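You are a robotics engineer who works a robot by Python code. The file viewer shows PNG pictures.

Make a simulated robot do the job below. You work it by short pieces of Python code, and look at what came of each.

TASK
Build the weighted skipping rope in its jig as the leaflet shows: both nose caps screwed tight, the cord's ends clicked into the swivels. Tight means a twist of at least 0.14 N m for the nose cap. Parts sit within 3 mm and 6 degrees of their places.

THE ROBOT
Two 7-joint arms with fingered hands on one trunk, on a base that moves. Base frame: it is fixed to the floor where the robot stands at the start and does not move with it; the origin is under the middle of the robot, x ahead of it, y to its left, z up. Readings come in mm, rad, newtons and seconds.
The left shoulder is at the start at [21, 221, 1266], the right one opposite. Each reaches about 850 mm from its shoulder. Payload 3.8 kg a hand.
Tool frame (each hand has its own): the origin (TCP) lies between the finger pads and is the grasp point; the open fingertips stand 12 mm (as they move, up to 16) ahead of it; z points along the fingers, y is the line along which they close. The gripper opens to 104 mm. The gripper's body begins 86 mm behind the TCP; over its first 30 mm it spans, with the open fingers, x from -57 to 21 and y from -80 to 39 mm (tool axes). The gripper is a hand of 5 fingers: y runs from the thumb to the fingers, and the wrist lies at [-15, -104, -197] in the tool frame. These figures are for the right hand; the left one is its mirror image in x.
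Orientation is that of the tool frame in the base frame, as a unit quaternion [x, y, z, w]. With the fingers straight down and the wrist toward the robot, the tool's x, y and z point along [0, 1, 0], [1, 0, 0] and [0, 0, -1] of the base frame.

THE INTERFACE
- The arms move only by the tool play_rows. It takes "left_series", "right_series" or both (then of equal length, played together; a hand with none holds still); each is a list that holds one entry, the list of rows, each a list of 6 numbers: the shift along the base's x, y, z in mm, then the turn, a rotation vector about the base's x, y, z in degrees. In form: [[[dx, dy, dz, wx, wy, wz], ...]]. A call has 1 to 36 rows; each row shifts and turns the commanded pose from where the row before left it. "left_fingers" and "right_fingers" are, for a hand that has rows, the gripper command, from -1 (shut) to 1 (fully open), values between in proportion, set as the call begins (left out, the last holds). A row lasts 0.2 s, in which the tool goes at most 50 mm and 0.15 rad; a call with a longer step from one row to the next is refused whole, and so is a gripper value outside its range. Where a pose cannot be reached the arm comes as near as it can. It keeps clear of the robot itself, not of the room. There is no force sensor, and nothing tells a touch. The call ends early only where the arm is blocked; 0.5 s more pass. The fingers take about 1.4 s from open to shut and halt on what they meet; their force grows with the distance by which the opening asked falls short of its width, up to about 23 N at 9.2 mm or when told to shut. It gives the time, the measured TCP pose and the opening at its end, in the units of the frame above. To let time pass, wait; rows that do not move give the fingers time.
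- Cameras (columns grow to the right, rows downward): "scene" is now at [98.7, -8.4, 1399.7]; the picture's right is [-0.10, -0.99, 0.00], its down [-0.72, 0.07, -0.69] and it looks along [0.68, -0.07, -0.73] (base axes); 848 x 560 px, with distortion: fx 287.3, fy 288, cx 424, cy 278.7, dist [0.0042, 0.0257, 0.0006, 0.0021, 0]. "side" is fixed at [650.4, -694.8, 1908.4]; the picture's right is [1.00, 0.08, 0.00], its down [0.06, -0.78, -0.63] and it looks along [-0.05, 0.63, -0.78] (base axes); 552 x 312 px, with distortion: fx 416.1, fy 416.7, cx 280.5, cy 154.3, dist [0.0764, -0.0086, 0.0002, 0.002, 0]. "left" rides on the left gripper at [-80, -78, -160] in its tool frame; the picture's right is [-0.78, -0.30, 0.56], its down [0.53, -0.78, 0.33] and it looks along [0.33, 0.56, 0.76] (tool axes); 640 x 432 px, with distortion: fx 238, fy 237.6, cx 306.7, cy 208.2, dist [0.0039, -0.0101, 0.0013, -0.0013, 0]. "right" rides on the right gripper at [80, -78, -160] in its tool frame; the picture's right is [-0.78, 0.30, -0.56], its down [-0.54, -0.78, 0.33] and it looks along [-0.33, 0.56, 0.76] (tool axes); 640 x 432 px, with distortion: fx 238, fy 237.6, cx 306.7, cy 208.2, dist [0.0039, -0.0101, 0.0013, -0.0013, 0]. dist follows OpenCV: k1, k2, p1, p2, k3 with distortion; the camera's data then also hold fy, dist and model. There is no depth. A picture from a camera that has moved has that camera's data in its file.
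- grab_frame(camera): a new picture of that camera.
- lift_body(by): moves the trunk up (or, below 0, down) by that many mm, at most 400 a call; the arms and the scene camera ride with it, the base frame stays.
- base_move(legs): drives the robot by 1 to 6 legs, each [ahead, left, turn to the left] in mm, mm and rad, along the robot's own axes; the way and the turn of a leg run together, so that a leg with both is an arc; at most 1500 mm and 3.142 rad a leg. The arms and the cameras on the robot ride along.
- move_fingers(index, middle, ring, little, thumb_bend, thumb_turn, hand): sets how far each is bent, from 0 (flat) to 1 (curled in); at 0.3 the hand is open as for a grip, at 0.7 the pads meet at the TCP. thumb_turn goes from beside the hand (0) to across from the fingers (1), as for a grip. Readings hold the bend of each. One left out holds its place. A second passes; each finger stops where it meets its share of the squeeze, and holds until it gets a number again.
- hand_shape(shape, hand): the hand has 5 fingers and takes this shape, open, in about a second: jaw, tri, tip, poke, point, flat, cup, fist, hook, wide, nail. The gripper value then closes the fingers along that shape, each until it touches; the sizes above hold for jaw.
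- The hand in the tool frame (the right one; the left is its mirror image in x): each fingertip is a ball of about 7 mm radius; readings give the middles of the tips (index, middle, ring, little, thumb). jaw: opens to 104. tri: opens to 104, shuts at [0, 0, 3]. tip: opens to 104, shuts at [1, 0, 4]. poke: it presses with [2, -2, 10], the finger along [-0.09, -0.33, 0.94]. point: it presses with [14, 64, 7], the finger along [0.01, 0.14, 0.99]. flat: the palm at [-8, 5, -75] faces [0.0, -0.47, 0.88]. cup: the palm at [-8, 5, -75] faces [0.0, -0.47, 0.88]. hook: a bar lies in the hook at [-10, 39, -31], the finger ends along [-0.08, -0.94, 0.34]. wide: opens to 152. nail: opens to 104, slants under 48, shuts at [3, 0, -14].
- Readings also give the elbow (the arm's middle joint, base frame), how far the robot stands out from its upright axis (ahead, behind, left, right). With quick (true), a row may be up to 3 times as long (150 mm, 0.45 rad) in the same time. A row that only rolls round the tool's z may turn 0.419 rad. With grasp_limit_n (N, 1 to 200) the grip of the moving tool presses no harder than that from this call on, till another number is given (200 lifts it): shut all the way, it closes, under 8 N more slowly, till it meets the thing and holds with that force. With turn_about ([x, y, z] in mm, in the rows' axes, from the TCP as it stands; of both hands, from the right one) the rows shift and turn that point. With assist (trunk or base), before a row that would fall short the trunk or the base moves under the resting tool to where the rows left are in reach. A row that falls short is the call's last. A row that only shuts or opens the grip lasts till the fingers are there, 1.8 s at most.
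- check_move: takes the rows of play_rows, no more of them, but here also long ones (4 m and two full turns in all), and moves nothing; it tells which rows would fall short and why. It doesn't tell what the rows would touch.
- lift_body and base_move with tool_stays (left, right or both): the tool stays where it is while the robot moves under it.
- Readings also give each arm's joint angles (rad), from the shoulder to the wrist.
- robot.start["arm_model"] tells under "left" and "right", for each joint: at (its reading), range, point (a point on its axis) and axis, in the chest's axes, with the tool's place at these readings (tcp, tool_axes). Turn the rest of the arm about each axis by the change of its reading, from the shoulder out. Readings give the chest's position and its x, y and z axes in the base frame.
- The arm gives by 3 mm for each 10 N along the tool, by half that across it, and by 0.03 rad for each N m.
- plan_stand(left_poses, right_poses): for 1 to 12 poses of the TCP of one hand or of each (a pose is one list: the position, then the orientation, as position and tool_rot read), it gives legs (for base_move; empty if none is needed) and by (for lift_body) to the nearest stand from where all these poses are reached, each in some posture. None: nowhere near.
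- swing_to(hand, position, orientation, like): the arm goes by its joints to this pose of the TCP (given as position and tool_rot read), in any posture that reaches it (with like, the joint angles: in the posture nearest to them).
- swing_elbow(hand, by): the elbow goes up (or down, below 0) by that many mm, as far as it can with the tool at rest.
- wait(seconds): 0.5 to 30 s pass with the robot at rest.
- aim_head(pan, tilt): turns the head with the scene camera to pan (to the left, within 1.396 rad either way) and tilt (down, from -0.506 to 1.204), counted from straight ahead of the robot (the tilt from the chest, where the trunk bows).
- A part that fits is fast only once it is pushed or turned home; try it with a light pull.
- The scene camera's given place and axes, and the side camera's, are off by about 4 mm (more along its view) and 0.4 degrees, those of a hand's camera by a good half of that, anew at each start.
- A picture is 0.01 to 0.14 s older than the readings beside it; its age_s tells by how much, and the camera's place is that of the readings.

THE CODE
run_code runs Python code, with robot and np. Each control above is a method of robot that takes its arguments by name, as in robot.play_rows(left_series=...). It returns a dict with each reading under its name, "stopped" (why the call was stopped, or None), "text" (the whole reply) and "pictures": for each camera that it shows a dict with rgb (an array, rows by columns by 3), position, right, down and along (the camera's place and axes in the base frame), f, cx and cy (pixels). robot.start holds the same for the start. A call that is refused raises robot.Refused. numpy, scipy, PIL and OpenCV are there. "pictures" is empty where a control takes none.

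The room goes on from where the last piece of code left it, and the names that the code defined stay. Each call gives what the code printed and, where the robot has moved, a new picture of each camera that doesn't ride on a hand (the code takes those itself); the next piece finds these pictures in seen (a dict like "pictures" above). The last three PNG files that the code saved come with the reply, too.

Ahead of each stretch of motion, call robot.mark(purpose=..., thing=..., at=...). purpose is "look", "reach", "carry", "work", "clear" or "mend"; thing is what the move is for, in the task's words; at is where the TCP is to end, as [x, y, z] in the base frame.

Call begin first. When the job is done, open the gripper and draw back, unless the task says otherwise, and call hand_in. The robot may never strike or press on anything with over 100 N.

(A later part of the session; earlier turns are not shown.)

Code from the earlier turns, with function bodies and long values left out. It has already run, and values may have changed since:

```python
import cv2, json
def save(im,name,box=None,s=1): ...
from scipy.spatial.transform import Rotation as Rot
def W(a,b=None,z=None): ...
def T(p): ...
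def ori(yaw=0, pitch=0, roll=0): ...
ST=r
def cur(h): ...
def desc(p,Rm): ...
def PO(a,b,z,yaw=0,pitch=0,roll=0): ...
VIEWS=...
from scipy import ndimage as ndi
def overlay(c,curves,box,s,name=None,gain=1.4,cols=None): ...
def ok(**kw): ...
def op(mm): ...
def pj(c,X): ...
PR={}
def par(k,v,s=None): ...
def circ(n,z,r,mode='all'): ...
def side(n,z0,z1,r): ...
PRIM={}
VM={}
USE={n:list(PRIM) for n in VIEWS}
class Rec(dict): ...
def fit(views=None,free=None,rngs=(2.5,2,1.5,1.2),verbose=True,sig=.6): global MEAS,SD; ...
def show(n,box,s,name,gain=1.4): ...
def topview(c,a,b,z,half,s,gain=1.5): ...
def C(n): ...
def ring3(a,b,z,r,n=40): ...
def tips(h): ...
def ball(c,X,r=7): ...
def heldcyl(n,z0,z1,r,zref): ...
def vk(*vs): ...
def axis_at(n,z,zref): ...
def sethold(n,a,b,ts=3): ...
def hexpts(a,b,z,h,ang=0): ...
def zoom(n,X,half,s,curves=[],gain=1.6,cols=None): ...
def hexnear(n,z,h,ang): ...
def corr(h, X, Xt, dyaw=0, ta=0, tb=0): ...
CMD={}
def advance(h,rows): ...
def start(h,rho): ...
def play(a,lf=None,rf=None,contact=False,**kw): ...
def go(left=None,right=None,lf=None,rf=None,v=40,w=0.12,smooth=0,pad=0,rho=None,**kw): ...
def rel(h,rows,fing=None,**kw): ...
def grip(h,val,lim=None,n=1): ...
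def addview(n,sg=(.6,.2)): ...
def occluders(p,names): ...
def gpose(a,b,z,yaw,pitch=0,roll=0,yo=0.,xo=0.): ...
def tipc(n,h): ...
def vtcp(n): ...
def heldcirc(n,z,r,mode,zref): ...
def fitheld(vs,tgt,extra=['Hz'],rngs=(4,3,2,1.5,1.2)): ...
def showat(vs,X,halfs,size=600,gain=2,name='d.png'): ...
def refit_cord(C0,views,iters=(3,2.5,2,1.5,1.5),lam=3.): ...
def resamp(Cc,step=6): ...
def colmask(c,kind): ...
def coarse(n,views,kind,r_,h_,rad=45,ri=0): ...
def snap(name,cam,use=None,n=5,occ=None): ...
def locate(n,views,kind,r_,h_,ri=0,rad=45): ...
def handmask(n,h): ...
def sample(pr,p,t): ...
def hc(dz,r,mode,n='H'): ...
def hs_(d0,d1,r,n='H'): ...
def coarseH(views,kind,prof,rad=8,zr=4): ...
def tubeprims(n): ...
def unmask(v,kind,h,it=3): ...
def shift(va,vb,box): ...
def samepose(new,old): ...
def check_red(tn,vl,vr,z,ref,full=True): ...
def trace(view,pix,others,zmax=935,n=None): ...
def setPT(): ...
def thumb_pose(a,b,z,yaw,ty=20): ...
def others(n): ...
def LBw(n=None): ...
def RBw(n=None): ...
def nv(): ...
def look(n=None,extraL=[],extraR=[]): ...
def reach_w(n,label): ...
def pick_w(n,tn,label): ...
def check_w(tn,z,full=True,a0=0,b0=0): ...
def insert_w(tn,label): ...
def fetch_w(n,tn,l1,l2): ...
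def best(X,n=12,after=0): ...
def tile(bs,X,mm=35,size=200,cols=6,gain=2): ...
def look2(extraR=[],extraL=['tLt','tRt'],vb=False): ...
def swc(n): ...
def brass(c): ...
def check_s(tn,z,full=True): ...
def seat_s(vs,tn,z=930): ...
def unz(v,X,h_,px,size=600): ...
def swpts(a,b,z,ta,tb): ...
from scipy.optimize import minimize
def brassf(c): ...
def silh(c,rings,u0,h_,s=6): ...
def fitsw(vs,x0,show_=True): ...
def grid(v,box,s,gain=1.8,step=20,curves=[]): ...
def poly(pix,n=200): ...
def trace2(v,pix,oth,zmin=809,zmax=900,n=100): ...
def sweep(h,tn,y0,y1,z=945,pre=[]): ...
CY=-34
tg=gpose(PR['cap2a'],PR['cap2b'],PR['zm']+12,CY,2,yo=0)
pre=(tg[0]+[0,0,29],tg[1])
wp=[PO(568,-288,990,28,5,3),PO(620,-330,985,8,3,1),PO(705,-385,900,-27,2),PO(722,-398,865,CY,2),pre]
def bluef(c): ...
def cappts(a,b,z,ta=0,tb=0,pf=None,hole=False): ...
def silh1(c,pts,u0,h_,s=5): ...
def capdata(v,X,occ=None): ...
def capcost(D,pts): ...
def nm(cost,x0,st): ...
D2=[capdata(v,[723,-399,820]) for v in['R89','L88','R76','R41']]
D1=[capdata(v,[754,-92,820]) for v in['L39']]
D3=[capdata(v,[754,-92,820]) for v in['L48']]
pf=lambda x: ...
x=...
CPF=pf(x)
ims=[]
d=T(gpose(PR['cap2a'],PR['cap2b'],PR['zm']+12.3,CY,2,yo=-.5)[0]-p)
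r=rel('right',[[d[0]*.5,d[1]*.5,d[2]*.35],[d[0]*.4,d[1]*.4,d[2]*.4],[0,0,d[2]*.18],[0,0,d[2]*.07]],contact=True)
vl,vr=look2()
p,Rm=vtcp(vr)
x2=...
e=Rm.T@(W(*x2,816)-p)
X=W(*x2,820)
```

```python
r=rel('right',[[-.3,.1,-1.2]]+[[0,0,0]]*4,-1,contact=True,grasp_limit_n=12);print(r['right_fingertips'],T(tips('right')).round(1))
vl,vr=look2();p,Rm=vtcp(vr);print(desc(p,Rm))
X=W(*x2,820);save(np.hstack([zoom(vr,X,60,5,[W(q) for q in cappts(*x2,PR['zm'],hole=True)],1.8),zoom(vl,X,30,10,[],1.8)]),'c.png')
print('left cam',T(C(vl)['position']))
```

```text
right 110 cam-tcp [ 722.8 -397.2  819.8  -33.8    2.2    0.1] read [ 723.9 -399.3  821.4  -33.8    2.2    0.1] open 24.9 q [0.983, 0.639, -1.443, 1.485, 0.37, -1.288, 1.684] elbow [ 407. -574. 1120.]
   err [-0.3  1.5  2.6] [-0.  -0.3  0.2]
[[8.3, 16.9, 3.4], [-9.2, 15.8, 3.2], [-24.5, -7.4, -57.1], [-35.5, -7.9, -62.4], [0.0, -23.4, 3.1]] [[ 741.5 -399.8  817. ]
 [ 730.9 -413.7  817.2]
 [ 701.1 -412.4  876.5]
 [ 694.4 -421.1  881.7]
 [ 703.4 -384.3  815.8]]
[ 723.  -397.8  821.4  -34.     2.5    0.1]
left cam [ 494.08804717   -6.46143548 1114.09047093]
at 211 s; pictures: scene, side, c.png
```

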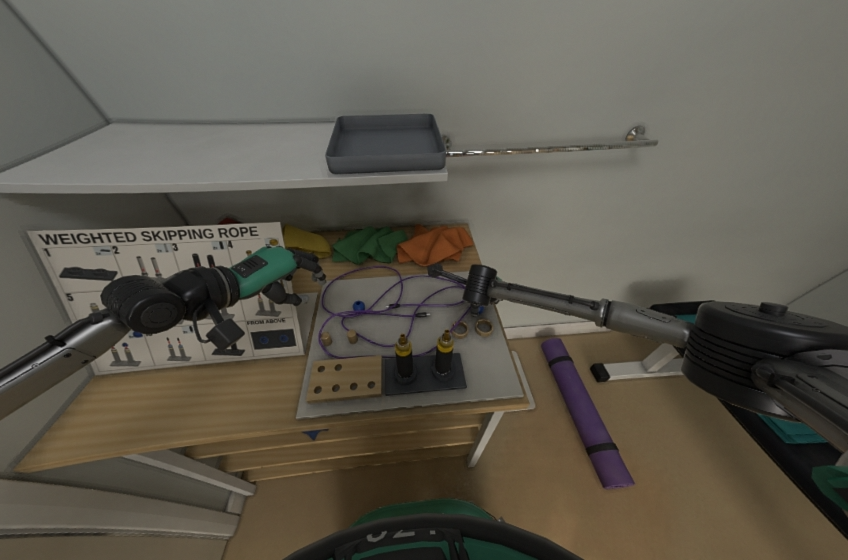

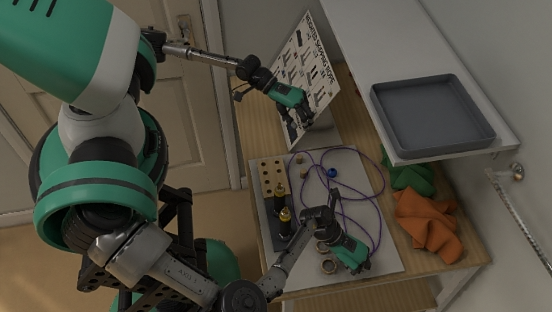

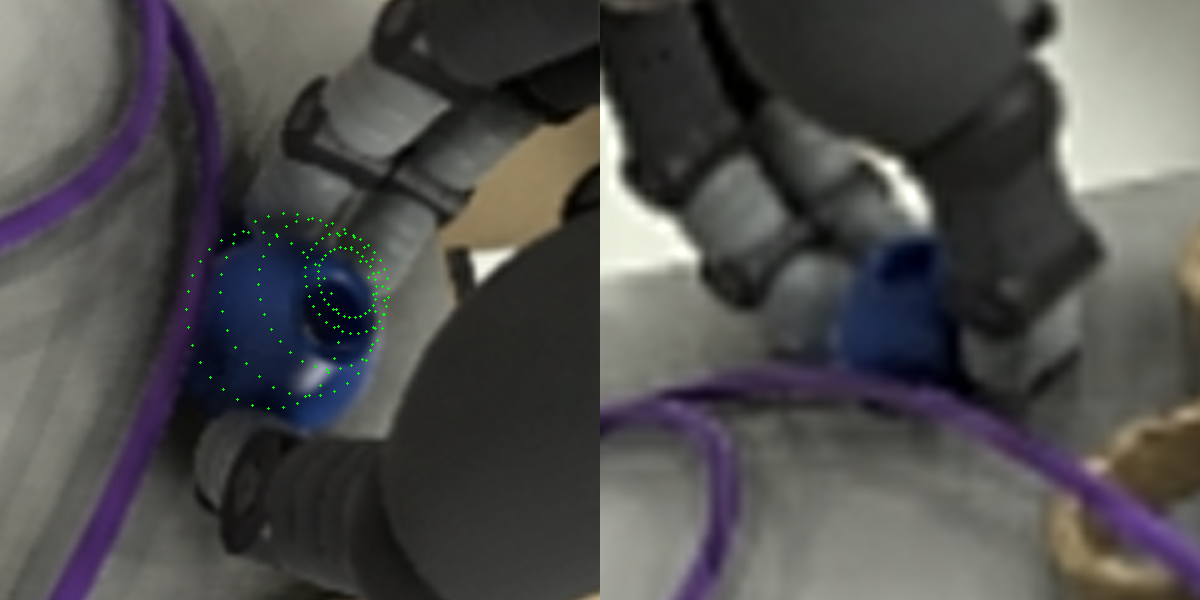

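```python
p,Rm=vtcp(vr);z0=T(p)[2];COFF=np.array([.3,-2.8,z0-PR['zm']])
def cpose(tn,z,yaw,off,pitch=2.3,roll=0):
    Rm=ori(yaw,pitch,roll);return (W(PR[tn+'a'],PR[tn+'b'],z)-Rm@off,Rm)
tg=cpose('tR',970,62,COFF);at,bt,zt_=T(tg[0]);a0,b0,z0=T(cur('right')[0])
robot.mark(purpose='carry',thing='nose cap onto the right core',at=(tg[0]-[0,0,33]).tolist())
r=go(right=[PO(a0-1.5,b0-2,z0+10,CY,2.3),PO(a0-4,b0,z0+45,CY+4,2.3),PO(650,-345,965,15,2.3),PO(580,-296,zt_+10,55,2.3),PO(at,bt,zt_+7,62,2.3),tg],v=26,w=.13);print(r['right_fingertips'])
vl,vr=look2(['tLt'],['tLt','tRt'])
X=W(PR['tRa'],PR['tRb'],965);cv=[W(q) for q in cappts(PR['tRa'],PR['tRb'],970,hole=True)]
save(np.hstack([zoom(vl,X,42,7,cv,1.8),zoom(vr,X,49,6,cv,1.8)]),'c.png');print(desc(*vtcp(vr)))
```

```text
right 111 cam-tcp [ 562.1 -279.2  984.    62.2    2.4   -0.1] read [ 562.2 -282.1  986.3   62.1    2.4   -0.1] open 23.1 q [1.257, 1.091, -1.475, 2.199, 1.29, -0.803, 0.033] elbow [ 350. -668. 1211.]
   err [0.9 2.1 0.8] [ 0.  -0.1  0.2]
[[8.7, 16.0, 3.8], [-9.2, 15.8, 3.2], [-25.6, -4.6, -65.0], [-37.4, -6.7, -69.9], [0.7, -20.7, 3.2]]
[ 561.5 -280.7  984.7   62.1    2.2   -0.2]
at 215 s; pictures: scene, side, c.png
```

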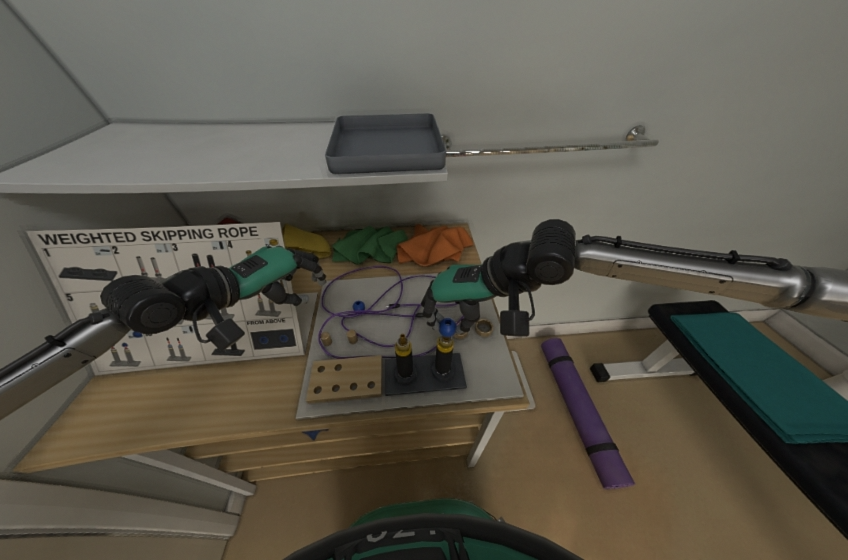

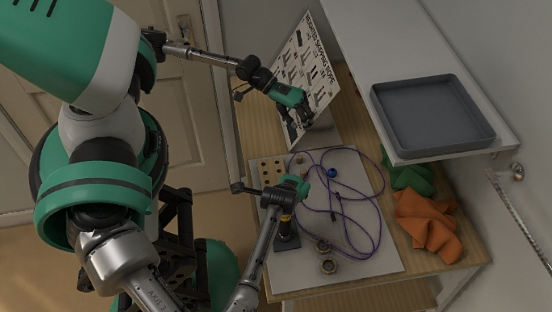

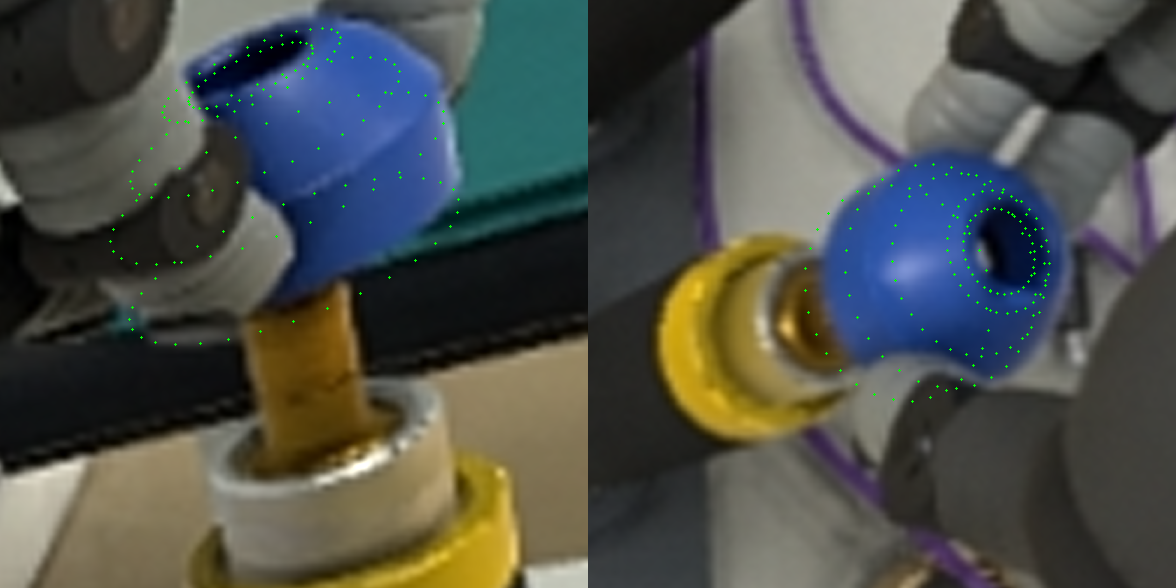

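```python
def fingmask(v,h,p,Rm,grow=1.):
    c=C(v);hm=np.zeros(c['rgb'].shape[:2],np.uint8);tp=np.array(ST[h+'_fingertips'])
    def cap(pts,rs):
        for i in range(len(pts)-1):
            for u in np.linspace(0,1,8):
                X=Rm@(np.array(pts[i])*(1-u)+np.array(pts[i+1])*u)+p;uv=pj(c,X[None])[0];dz=(X-c['position'])@c['along'];rr=(rs[i]*(1-u)+rs[i+1]*u+grow)*238/dz*(np.linalg.norm(X-c['position'])/dz)**.6
                cv2.circle(hm,(int(round(uv[0])),int(round(uv[1]))),int(rr+1),1,-1)
    for i in(0,1):
        if tp[i][2]>-25: cap([tp[i],tp[i]+[0,13,-9],tp[i]+[0,22,-28]],[7.5,9,10])
    cap([tp[4],tp[4]+[0,-3,-14],tp[4]+[0,-6,-40]],[7.5,9,10])
    return hm>0
CAPH=[hc(0,15,'near'),hc(10.7,15,'near'),hs_(0,11,15),hc(24,5.6,'all')]
def fitcap(vl,vr,h,tn,x0,show_=True,ts=4):
    vh=vr if h=='right' else vl;p,Rm=vtcp(vh);D=[];keep={}
    for v in(vl,vr):
        b=bluef(C(v))>.5;fm=fingmask(v,h,p,Rm)&~ndi.binary_erosion(b,iterations=2);D.append(capdata(v,[x0[0],x0[1],x0[2]+12],fm));keep[v]=VM[v]
        near=ndi.binary_dilation(ndi.binary_fill_holes(b),iterations=2);VM[v]=~near|(fm&~ndi.binary_erosion(ndi.binary_fill_holes(b),iterations=2))
    x=nm(lambda x:capcost(D,cappts(*x))+(x[3]**2+x[4]**2)*.3,x0,[1,1,1,2,2]);print('silh',x.round(1))
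    sethold('H',x[0],x[1],ts);par('Hz',x[2],2);PRIM['H']=CAPH;us={v:USE[v] for v in(vl,vr)}
    for v in(vl,vr): USE[v]=['H']
    fit([vl,vr],free=['Ha','Hb','Hz','Hta','Htb'],rngs=(2.5,2,1.5,1.2))
    for v in(vl,vr): USE[v]=us[v];VM[v]=keep[v]
    x=np.array([PR['H'+k] for k in('a','b','z','ta','tb')]);off=Rm.T@(W(x[:3])-p)
    print('OFF %.2f %.2f z %.2f tilt %.1f %.1f'%(x[0]-PR[tn+'a'],x[1]-PR[tn+'b'],*x[2:]),'in tool',off.round(1))
    if show_:
        X=W(x[0],x[1],x[2]+4);q=cappts(*x,hole=True);cv=[W(q[i]) for i in(0,1,4)]+[ring3(PR[tn+'a'],PR[tn+'b'],931,15.6,30)]
        save(np.hstack([zoom(v,X,hh,588/2/hh,cv,1.8)[:588,:588] for v,hh in((vl,42),(vr,42))]),'c.png')
    return x,off
x,off=fitcap(vl,vr,'right','tR',[560.5,-283,972,0,0])
```

```text
silh [ 560.3 -282.7  972.7   -1.     0.1]
L92 17 mad 0.43 [ 0.27  0.04 -0.06  0.07 -0.08 -0.19]
R92 40 mad 0.36 [ 0.12  0.43 -1.26  0.2   0.04  0.09]
Ha 560.6(0.4), Hb -282.9(0.5), Hta 0.2(1.1), Htb 0.2(1.3), Hz 972.5(0.2)
OFF 0.75 0.19 z 972.48 tilt 0.2 0.2 in tool [-0.2 -2.8 12.1]
at 215 s; pictures: c.png
```

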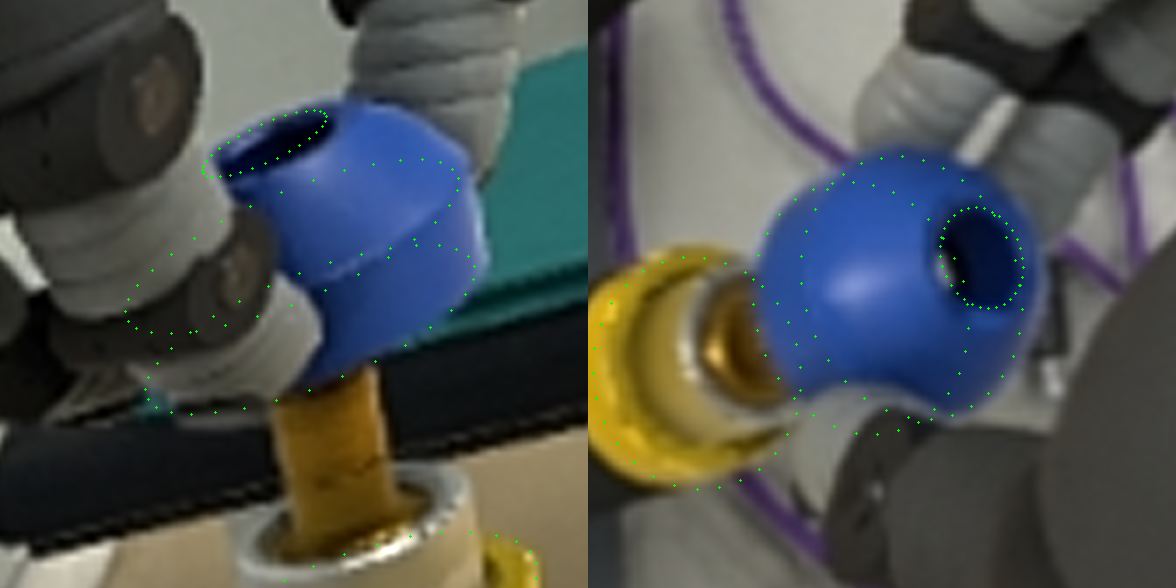

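```python
r=rel('right',[[-.1,-.1,-4],[0,0,-7],[0,0,-5],[0,0,-3.5],[0,0,-3]],contact=True)
vl,vr=look2(['tLt'],['tLt']);print(desc(*vtcp(vr)),r['right_fingertips'])
p,Rm=vtcp(vr);x,off=fitcap(vl,vr,'right','tR',list(T(p+Rm@off))+[0,0])
```

```text
right 112 cam-tcp [ 561.2 -283.6  962.4   62.     2.3    0.1] read [ 563.1 -282.2  964.7   62.     2.4    0.1] open 23.1 q [1.213, 1.079, -1.497, 2.171, 1.244, -0.763, 0.028] elbow [ 349. -667. 1207.]
   err [-0.1 -2.3  1.6] [ 0.   0.1 -0. ]
[ 561.2 -282.1  962.    62.1    2.3    0.1] [[8.7, 16.0, 3.8], [-9.2, 15.8, 3.2], [-25.6, -4.6, -65.0], [-37.4, -6.7, -69.9], [0.7, -20.7, 3.2]]
silh [ 560.6 -284.1  950.9   -1.9    0.9]
L93 23 mad 0.64 [ 0.29  0.02  0.08  0.07 -0.06 -0.18]
R93 40 mad 0.23 [-0.34 -0.94  0.77 -0.11  0.03  0.04]
Ha 560.7(0.3), Hb -283.2(0.4), Hta -1.2(0.8), Htb -2.7(1.2), Hz 950.1(0.2)
OFF 0.85 -0.05 z 950.10 tilt -1.2 -2.7 in tool [-0.1 -1.6 11.9]
at 216 s; pictures: scene, side, c.png
```

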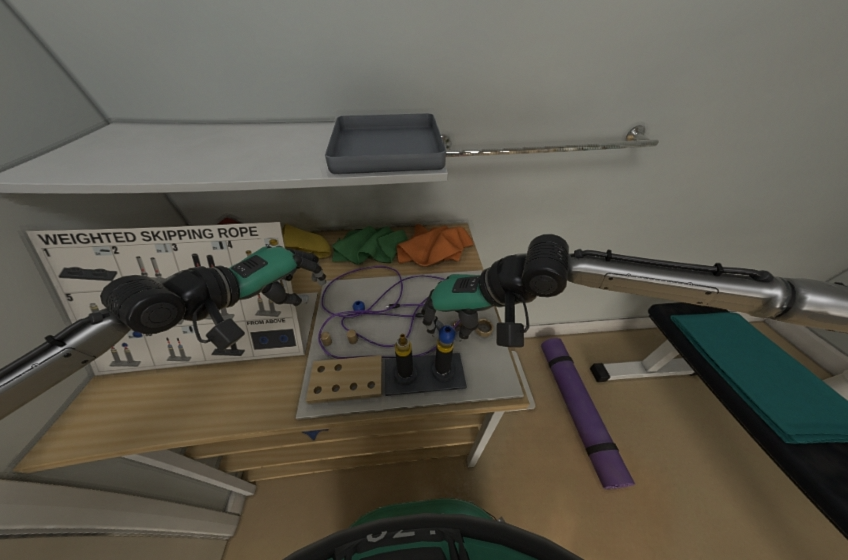

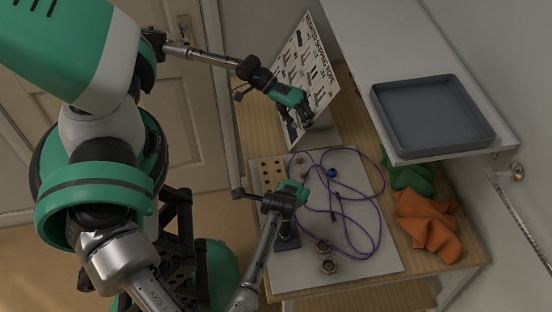

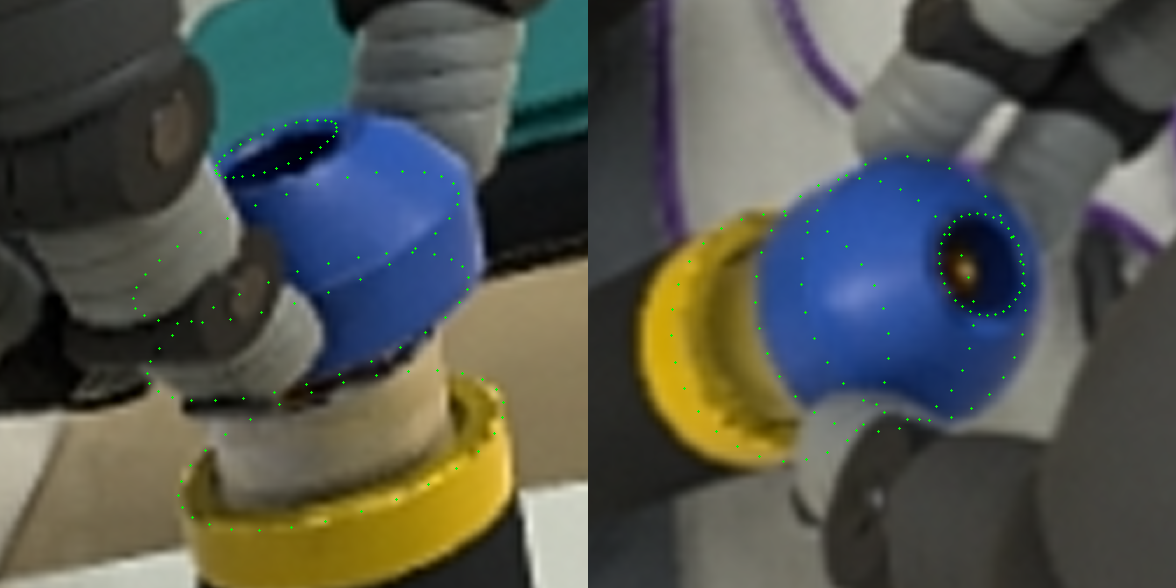

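```python
def capz(vl,vr,h,tn,z0,show_=True):
    vh=vr if h=='right' else vl;p,Rm=vtcp(vh)
    return fitcap(vl,vr,h,tn,[PR[tn+'a'],PR[tn+'b'],z0,0,0],show_,ts=1.5)
r=rel('right',[[-.4,0,-3],[0,0,-3.5],[0,0,-3],[0,0,-2.5],[0,0,-2]],contact=True)
vl,vr=look2(['tLt'],['tLt']);print(desc(*vtcp(vr)),r['right_fingertips'])
x,off=capz(vl,vr,'right','tR',937)
```

```text
right 113 cam-tcp [ 560.  -279.6  949.6   62.1    2.4    0. ] read [ 560.3 -281.1  951.5   62.     2.5    0. ] open 24.0 q [1.189, 1.07, -1.508, 2.159, 1.211, -0.74, 0.031] elbow [ 352. -667. 1199.]
   err [-0.9  1.7  2.8] [ 0.1 -0.1  0.1]
[ 559.8 -280.1  949.9   62.     2.4   -0.1] [[7.9, 17.4, 2.9], [-9.2, 15.8, 3.2], [-25.1, -5.2, -66.2], [-37.3, -4.7, -71.1], [-1.1, -21.4, 2.9]]
silh [ 559.9 -282.5  938.4   -1.9   -0.8]
L94 9 mad 0.16 [ 0.3   0.09  0.01  0.09 -0.06 -0.16]
R94 29 mad 0.15 [-0.18 -0.09 -0.45  0.12 -0.09  0.03]
Ha 559.8(0.3), Hb -282.0(0.4), Hta -0.9(0.8), Htb -0.7(1.0), Hz 937.4(0.3)
OFF -0.02 1.15 z 937.41 tilt -0.9 -0.7 in tool [-0.8 -2.1 12.4]
at 217 s; pictures: scene, side, c.png
```

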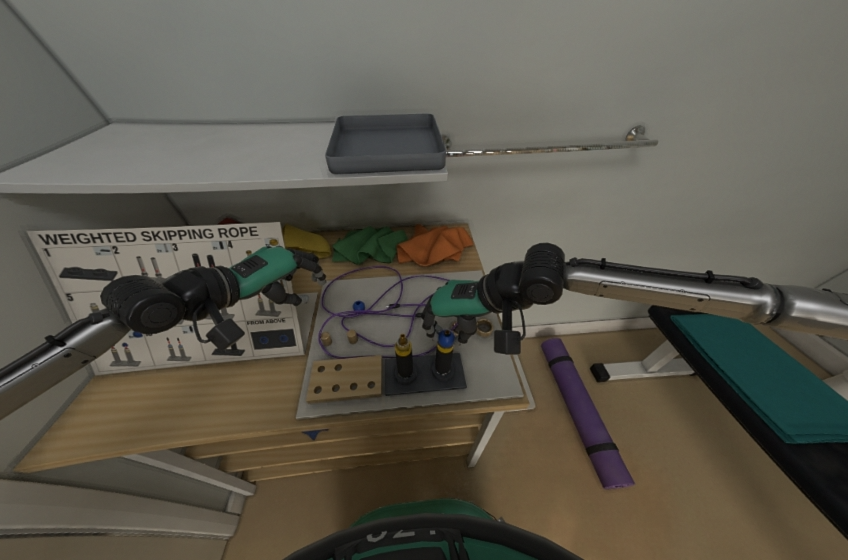

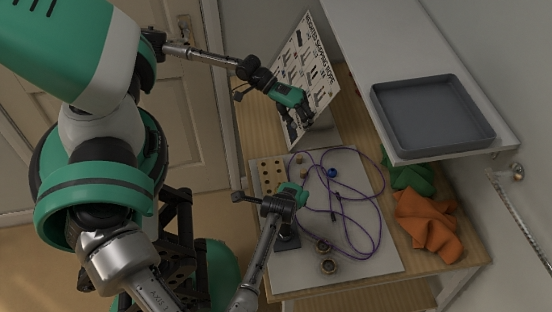

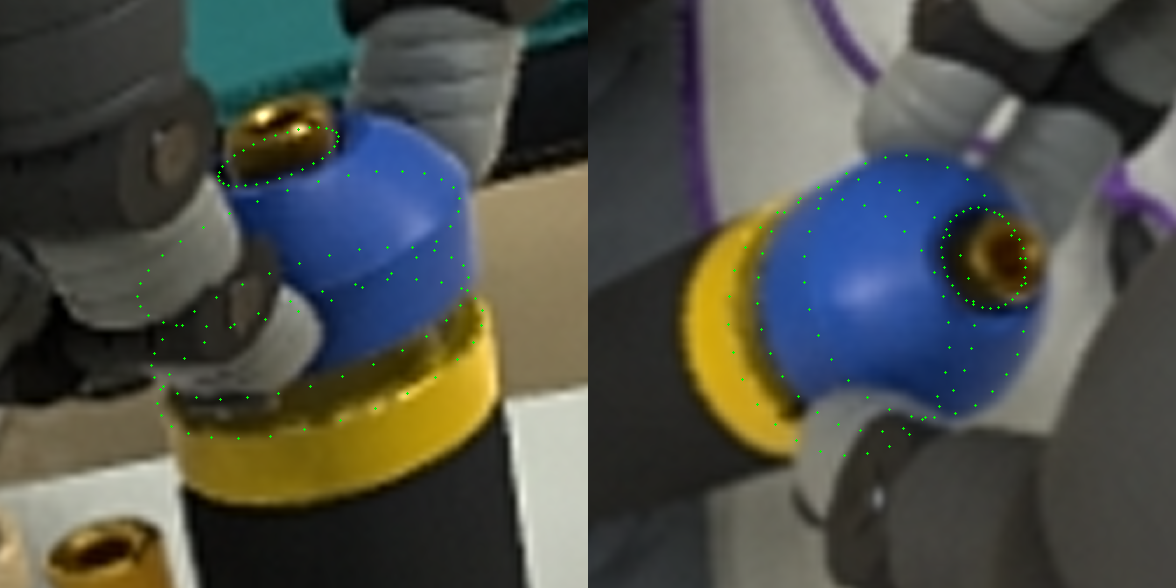

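```python
def turn(h,deg,dz,off,step=8.2,fing=None,shift=(0,0),**kw):
    p0,R0=CMD[h];N=int(np.ceil(abs(deg)/step))+1;w_=np.ones(N);w_[0]=w_[-1]=.5;u=np.r_[0,np.cumsum(w_)]/w_.sum();c=R0@np.array(off);rows=[]
    P=[-Rot.from_rotvec([0,0,np.radians(deg*t)]).apply(c)+W(shift[0]*t,shift[1]*t,dz*t) for t in u]
    rows=[np.r_[P[i+1]-P[i],0,0,deg*(u[i+1]-u[i])].round(4).tolist() for i in range(N)]
    t=robot.check_move(**{h+'_series':[rows]})['text']
    if 'every row is in reach' not in t: raise Exception(t)
    return play({h:rows},**{h[0]+'f':fing},contact=True,**kw)
robot.mark(purpose='work',thing='screw the right nose cap on',at=W(PR['tRa'],PR['tRb'],947).tolist())
OFFC=[-.4,-2.3,12.2]
r=turn('right',-128,-1.2,OFFC,shift=(0,-.6),grasp_limit_n=15)
vl,vr=look2([],['tLt']);print(desc(*vtcp(vr)),desc(*CMD['right']),r['right_fingertips'])
x,off=capz(vl,vr,'right','tR',936.5)
save(np.hstack([VIEWS[vl][1]['rgb'],VIEWS[vr][1]['rgb']]),'d.png')
```

```text
right 114 cam-tcp [ 561.6 -285.5  948.8  -65.7    2.7    0.3] read [ 562.1 -284.6  951.   -65.7    2.8    0.3] open 21.7 q [1.44, 0.4, -1.773, 1.939, 1.03, -2.011, 2.686] elbow [ 472. -508. 1214.]
   err [ 0.1 -0.3  3.2] [-0.3 -0.5  0.3]
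[ 561.9 -286.1  949.   -65.9    2.9    0.3] [ 561.5 -284.8  943.4  -66.     2.3   -0. ] [[8.3, 16.0, 3.5], [-9.6, 14.7, 2.8], [-25.1, -5.2, -66.2], [-37.3, -4.7, -71.1], [-1.1, -21.4, 2.9]]
silh [ 560.  -283.8  938.2    1.    -0.3]
L95 6 mad 0.41 [ 0.28  0.12 -0.34  0.1  -0.08 -0.14]
R95 23 mad 0.25 [ 0.03 -0.21  0.13 -0.02 -0.15 -0.21]
Ha 560.8(0.5), Hb -283.6(0.8), Hta 0.2(1.3), Htb 0.1(1.4), Hz 938.2(1.1)
OFF 0.90 -0.47 z 938.17 tilt 0.2 0.1 in tool [-0.1 -3.3 10.6]
at 221 s; pictures: scene, side, c.png, d.png
```

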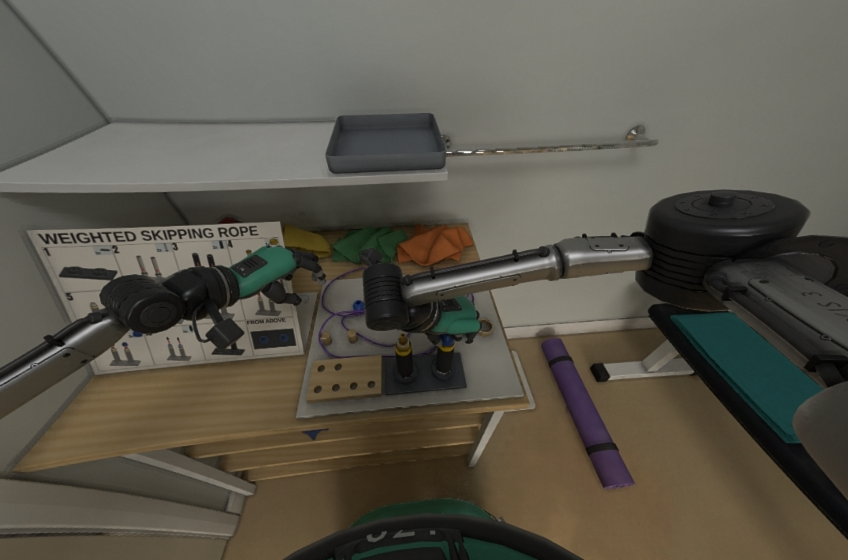

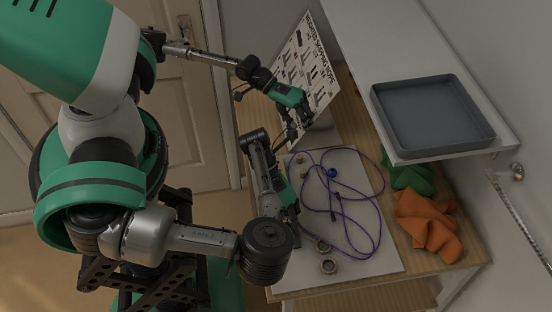

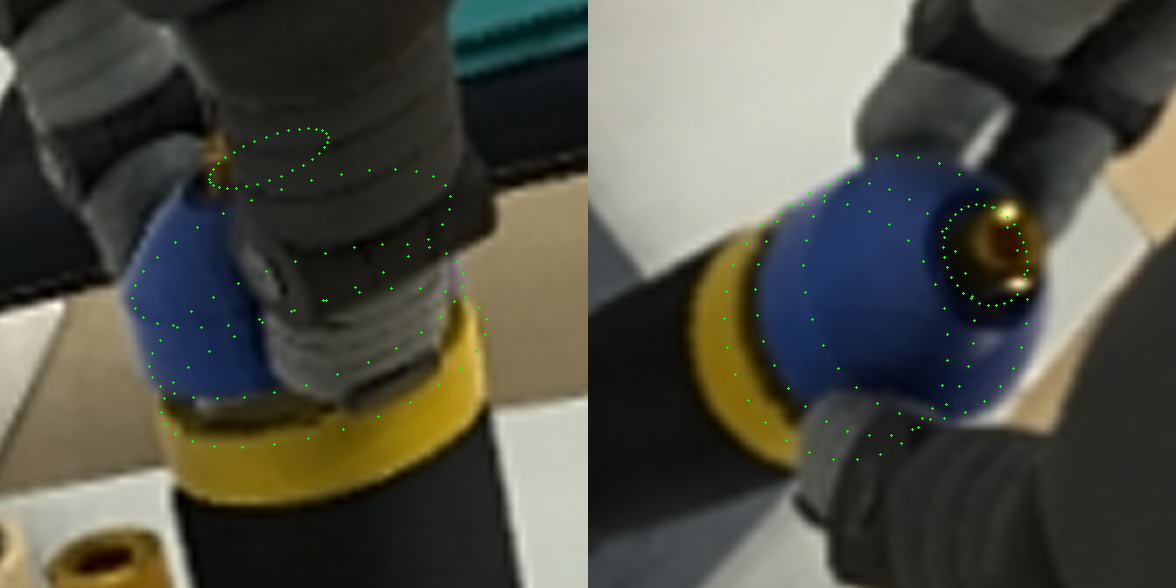

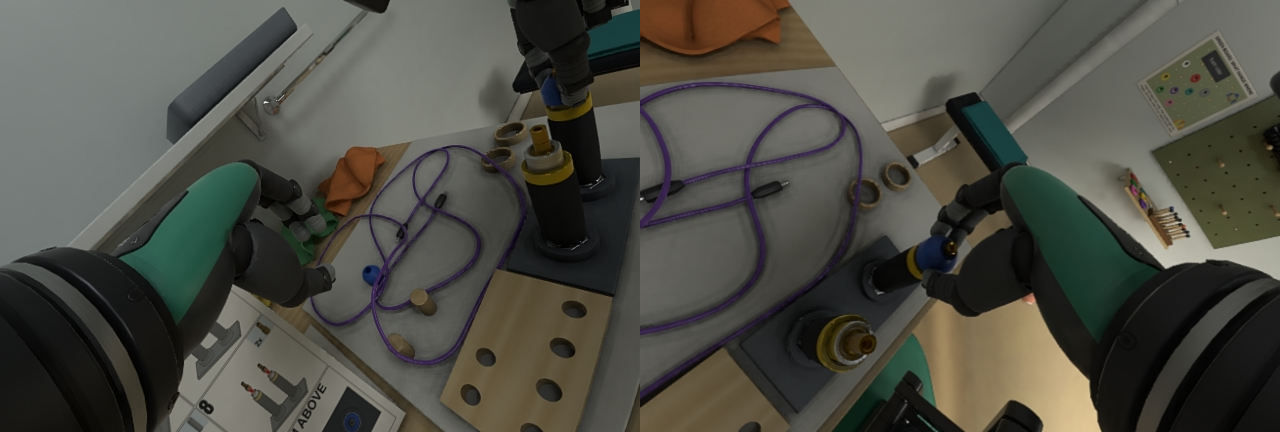

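```python
def back(h,deg,off,dz=0,shift=(0,0)):
    p0,R0=CMD[h];N=int(np.ceil(abs(deg)/8.4))+1;w_=np.ones(N);w_[0]=w_[-1]=.5;u=np.r_[0,np.cumsum(w_)]/w_.sum();c=R0@np.array(off)
    P=[-Rot.from_rotvec([0,0,np.radians(deg*t)]).apply(c)+W(shift[0]*t,shift[1]*t,dz*t) for t in u]
    rows=[[0]*6]*2+[np.r_[P[i+1]-P[i],0,0,deg*(u[i+1]-u[i])].round(4).tolist() for i in range(N)]
    t=robot.check_move(**{h+'_series':[rows]})['text']
    if 'every row is in reach' not in t: raise Exception(t)
    return play({h:rows},**{h[0]+'f':op(45)},contact=True)
r=back('right',206,OFFC)
vl,vr=look2(['tLt'],['tLt']);print(desc(*vtcp(vr)),desc(*CMD['right']),r['right_fingertips'])
x,off=capz(vl,vr,'right','tR',936.5)
save(np.hstack([VIEWS[vl][1]['rgb'],VIEWS[vr][1]['rgb']]),'d.png')
```

```text
right 115 cam-tcp [ 558.5 -282.6  947.   139.8    2.7   -0.2] read [ 558.9 -283.7  947.3  139.7    2.6   -0. ] open 44.9 q [1.538, 0.66, -1.833, 1.581, 2.232, -1.295, -1.721] elbow [ 445. -579. 1240.]
   err [-0.2  0.3  1.4] [ 0.4  0.2 -0.2]
[ 557.8 -283.3  946.4  139.8    2.7    0.1] [ 558.8 -282.4  943.4  140.     2.3   -0. ] [[9.7, 30.0, 4.0], [-8.1, 29.4, 4.0], [-24.8, -7.0, -56.0], [-35.9, -8.3, -61.9], [0.0, -31.2, 2.6]]
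silh [ 559.7 -281.   938.1   -0.8   -5.5]
L96 14 mad 0.77 [ 0.24  0.07 -0.06  0.07 -0.05 -0.17]
R96 46 mad 0.28 [-0.47 -0.15  0.17 -0.07  0.19 -0.15]
Ha 560.5(0.3), Hb -281.9(0.4), Hta -0.1(0.8), Htb -0.2(1.1), Hz 937.6(0.3)
OFF 0.69 1.25 z 937.64 tilt -0.1 -0.2 in tool [-2.9 -1.6  8.6]
at 229 s; pictures: scene, side, c.png, d.png
```

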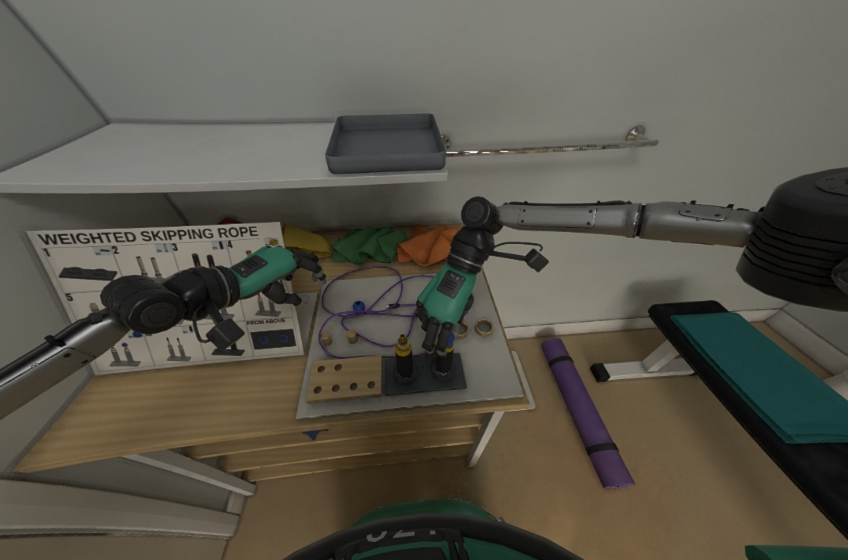

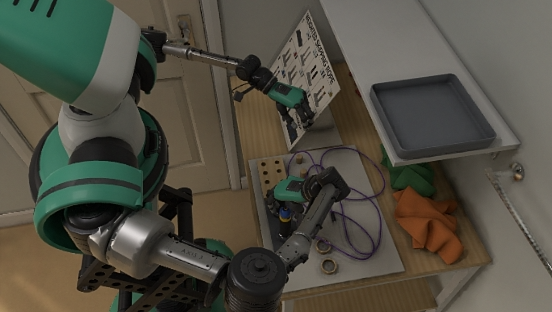

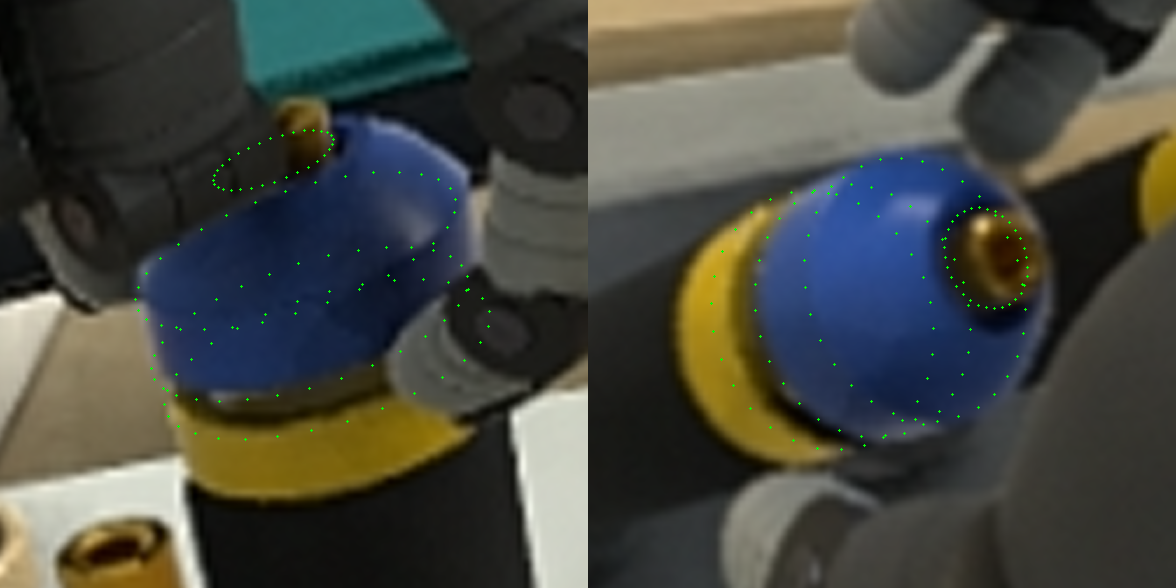

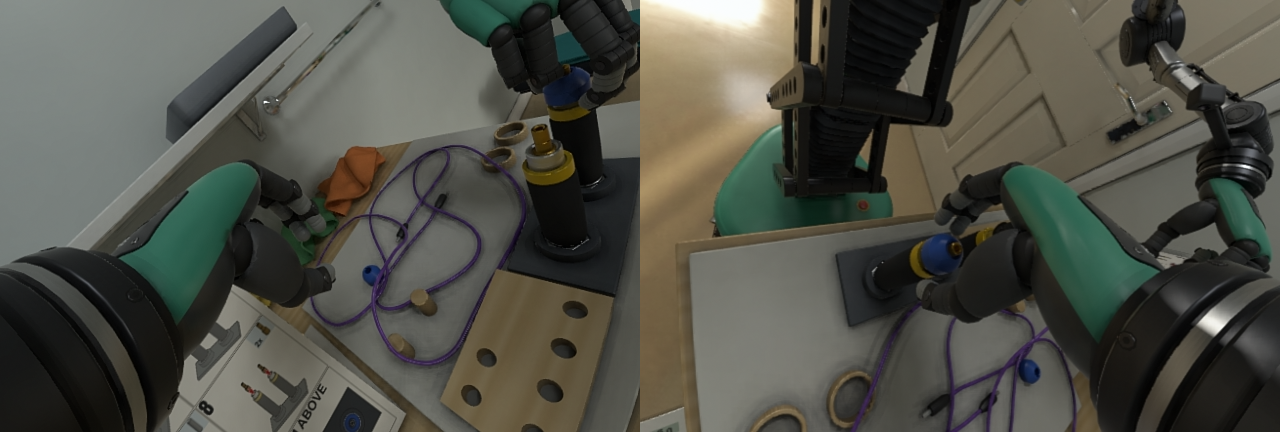

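```python
r=rel('right',[[1.0,1.8,0]]+[[0,0,0]]*3,-1,contact=True,grasp_limit_n=16);print(r['right_fingertips'])
vl,vr=look2(['tLt'],['tLt']);print(desc(*vtcp(vr)),desc(*CMD['right']));vA=vr
r=turn('right',-200,-1.2,[-.2,-2.3,8.6],shift=(-1.2,-1.5))
vl,vr=look2([],['tLt']);print(desc(*vtcp(vr)),desc(*CMD['right']),r['right_fingertips'])
x,off=capz(vl,vr,'right','tR',936.5)
def handzoom(vs,name='d.png',box=(255,195,345,305)):
    save(np.hstack([overlay(C(v),[],box,5,None,1.8,None) for v in vs]),name)
handzoom([vA,vr])
```

```text
right 116 cam-tcp [ 559.3 -280.4  945.3  139.7    2.7   -0.2] read [ 560.9 -282.   946.4  139.7    2.6   -0. ] open 23.9 q [1.536, 0.653, -1.833, 1.576, 2.231, -1.293, -1.719] elbow [ 448. -579. 1242.]
   err [-0.4  0.7 -0.3] [ 0.4  0.2 -0.3]
[[9.5, 19.4, 4.7], [-8.9, 17.8, 3.7], [-25.0, -8.3, -56.4], [-35.9, -8.3, -61.9], [0.2, -19.9, 3.4]]
[ 558.3 -280.8  944.7  139.7    2.8    0.1] [ 559.8 -280.6  943.4  140.     2.3   -0. ]
right 117 cam-tcp [ 562.  -284.5  945.2  -59.7    2.5    0. ] read [ 563.6 -285.   946.4  -59.7    2.5    0.1] open 21.7 q [1.398, 0.429, -1.754, 1.981, 0.935, -2.005, 2.585] elbow [ 471. -516. 1205.]
   err [0.6 0.8 0.8] [-0.2 -0.1  0.3]
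[ 561.9 -285.4  945.2  -59.8    2.7   -0. ] [ 561.3 -284.8  942.2  -60.     2.3   -0. ] [[7.9, 18.9, 4.3], [-9.7, 17.2, 4.0], [-25.4, -5.0, -66.2], [-36.7, -5.7, -69.9], [-1.0, -18.7, 2.9]]
silh [ 560.3 -285.8  938.5    1.     0.4]
L98 6 mad 0.48 [ 0.3   0.03  0.12  0.07 -0.06 -0.19]
R98 21 mad 0.28 [ 0.01 -0.29  0.58 -0.02 -0.2  -0.14]
Ha 560.0(0.5), Hb -283.1(1.1), Hta -0.6(1.3), Htb -0.4(1.4), Hz 939.5(1.2)
OFF 0.10 -0.02 z 939.51 tilt -0.6 -0.4 in tool [-0.6 -3.2  5.6]
at 236 s; pictures: scene, side, c.png, d.png
```

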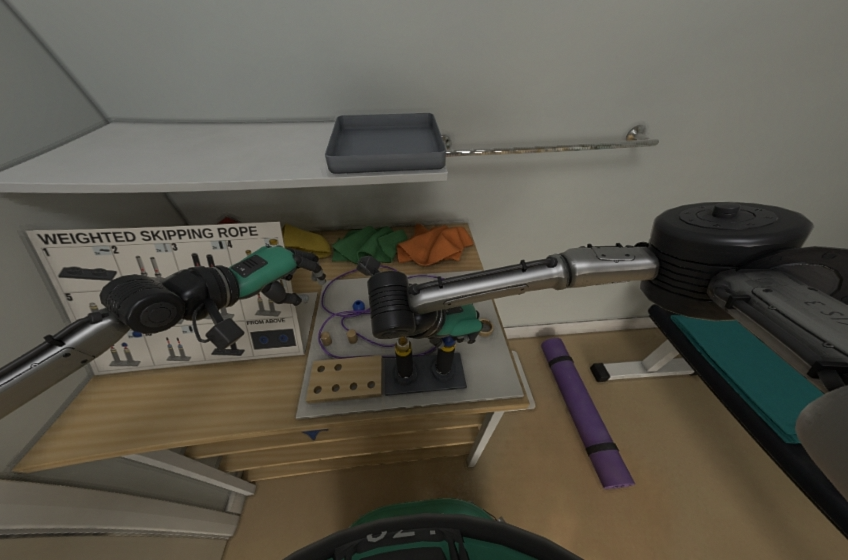

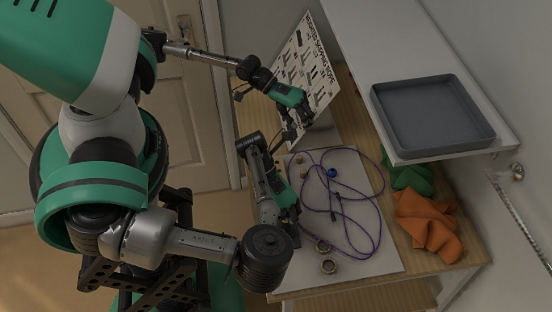

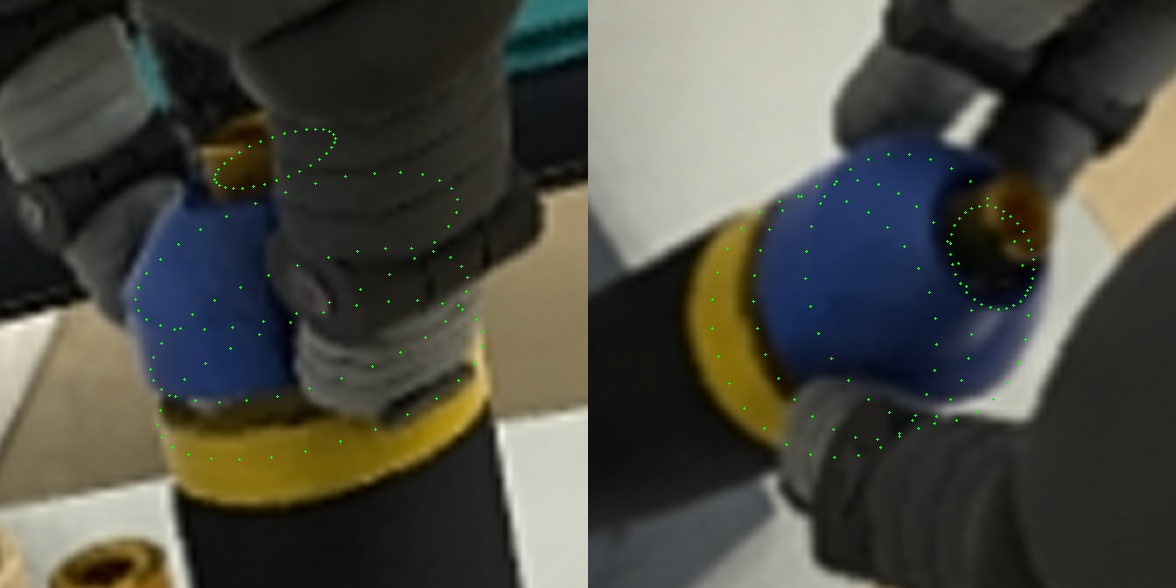

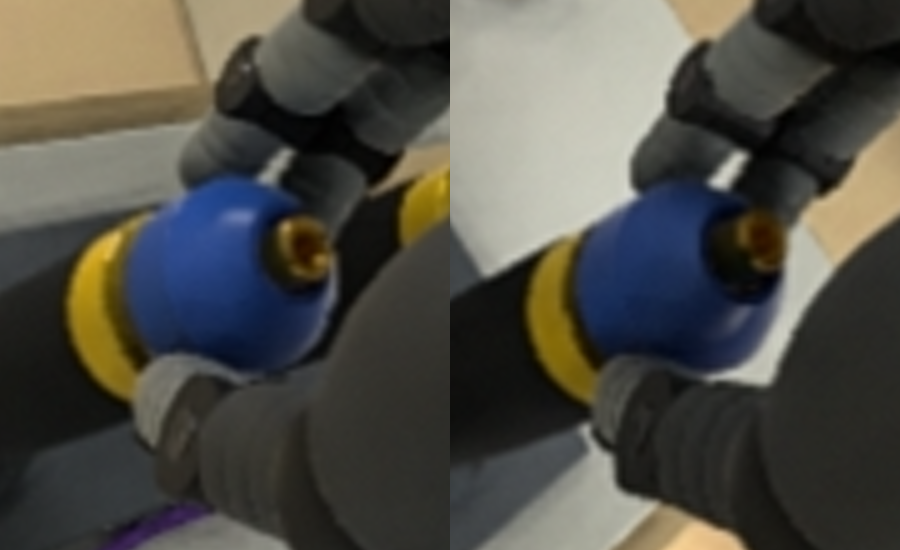

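```python
def gapstrip(vs,tn,name='c.png',z=940,hh=26,s=7,gain=2.):
    ims=[zoom(v,W(PR[tn+'a'],PR[tn+'b'],z),hh,s,[],gain) for v in vs];save(np.hstack(ims),name)
def gap(v,tn,angs=(-50,-40,-30,-20),zr=(920,945)):
    c=C(v);o=T(c['position']);t0=np.arctan2(o[1]-PR[tn+'b'],o[0]-PR[tn+'a']);zs=np.arange(*zr,.1);out=[]
    a=c['rgb'].astype(float)
    for an in angs:
        t=t0+np.radians(an);X=np.c_[np.full(len(zs),PR[tn+'a']+15*np.cos(t)),np.full(len(zs),PR[tn+'b']+15*np.sin(t)),zs];uv=pj(c,W(X))
        col=np.array([ndi.map_coordinates(a[...,k],uv[:,::-1].T,order=3) for k in range(3)]).T
        bl=col[:,2]-col[:,1];ye=col[:,0]
        i=np.argmax(np.gradient(ndi.gaussian_filter1d(bl,3))*(zs>930.5));j=np.argmax(np.gradient(ndi.gaussian_filter1d(ye,3))*(zs<928));k=np.argmin(np.gradient(ndi.gaussian_filter1d(ye,3))*(zs>926)*(zs<934))
        out.append((zs[i],zs[k],zs[j]))
    return np.array(out).round(1)
gapstrip(['L94','L95','L96','L98'],'tR',s=6)
for v in['L94','L95','L96','L98']: print(v,gap(v,'tR',(-40,-30,-20,-10,20,30)).tolist())
```

```text
L94 [[931.5, 931.4, 920.3], [931.1, 931.1, 920.3], [931.6, 931.0, 920.4], [931.1, 931.4, 920.4], [938.0, 931.7, 920.2], [938.1, 931.2, 920.3]]
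L95 [[938.1, 932.0, 920.9], [932.4, 932.2, 921.1], [932.9, 932.9, 921.0], [932.6, 932.5, 921.2], [931.7, 931.6, 921.4], [931.7, 931.8, 921.6]]
L96 [[937.9, 932.4, 920.8], [938.0, 932.2, 920.7], [932.0, 931.8, 920.6], [932.3, 932.4, 920.6], [931.4, 931.8, 920.5], [930.5, 928.6, 920.5]]
L98 [[939.9, 933.9, 923.1], [940.0, 933.9, 923.1], [935.1, 933.9, 923.0], [934.5, 933.9, 923.1], [930.5, 930.0, 923.6], [930.5, 928.8, 923.2]]
at 236 s; pictures: c.png
```

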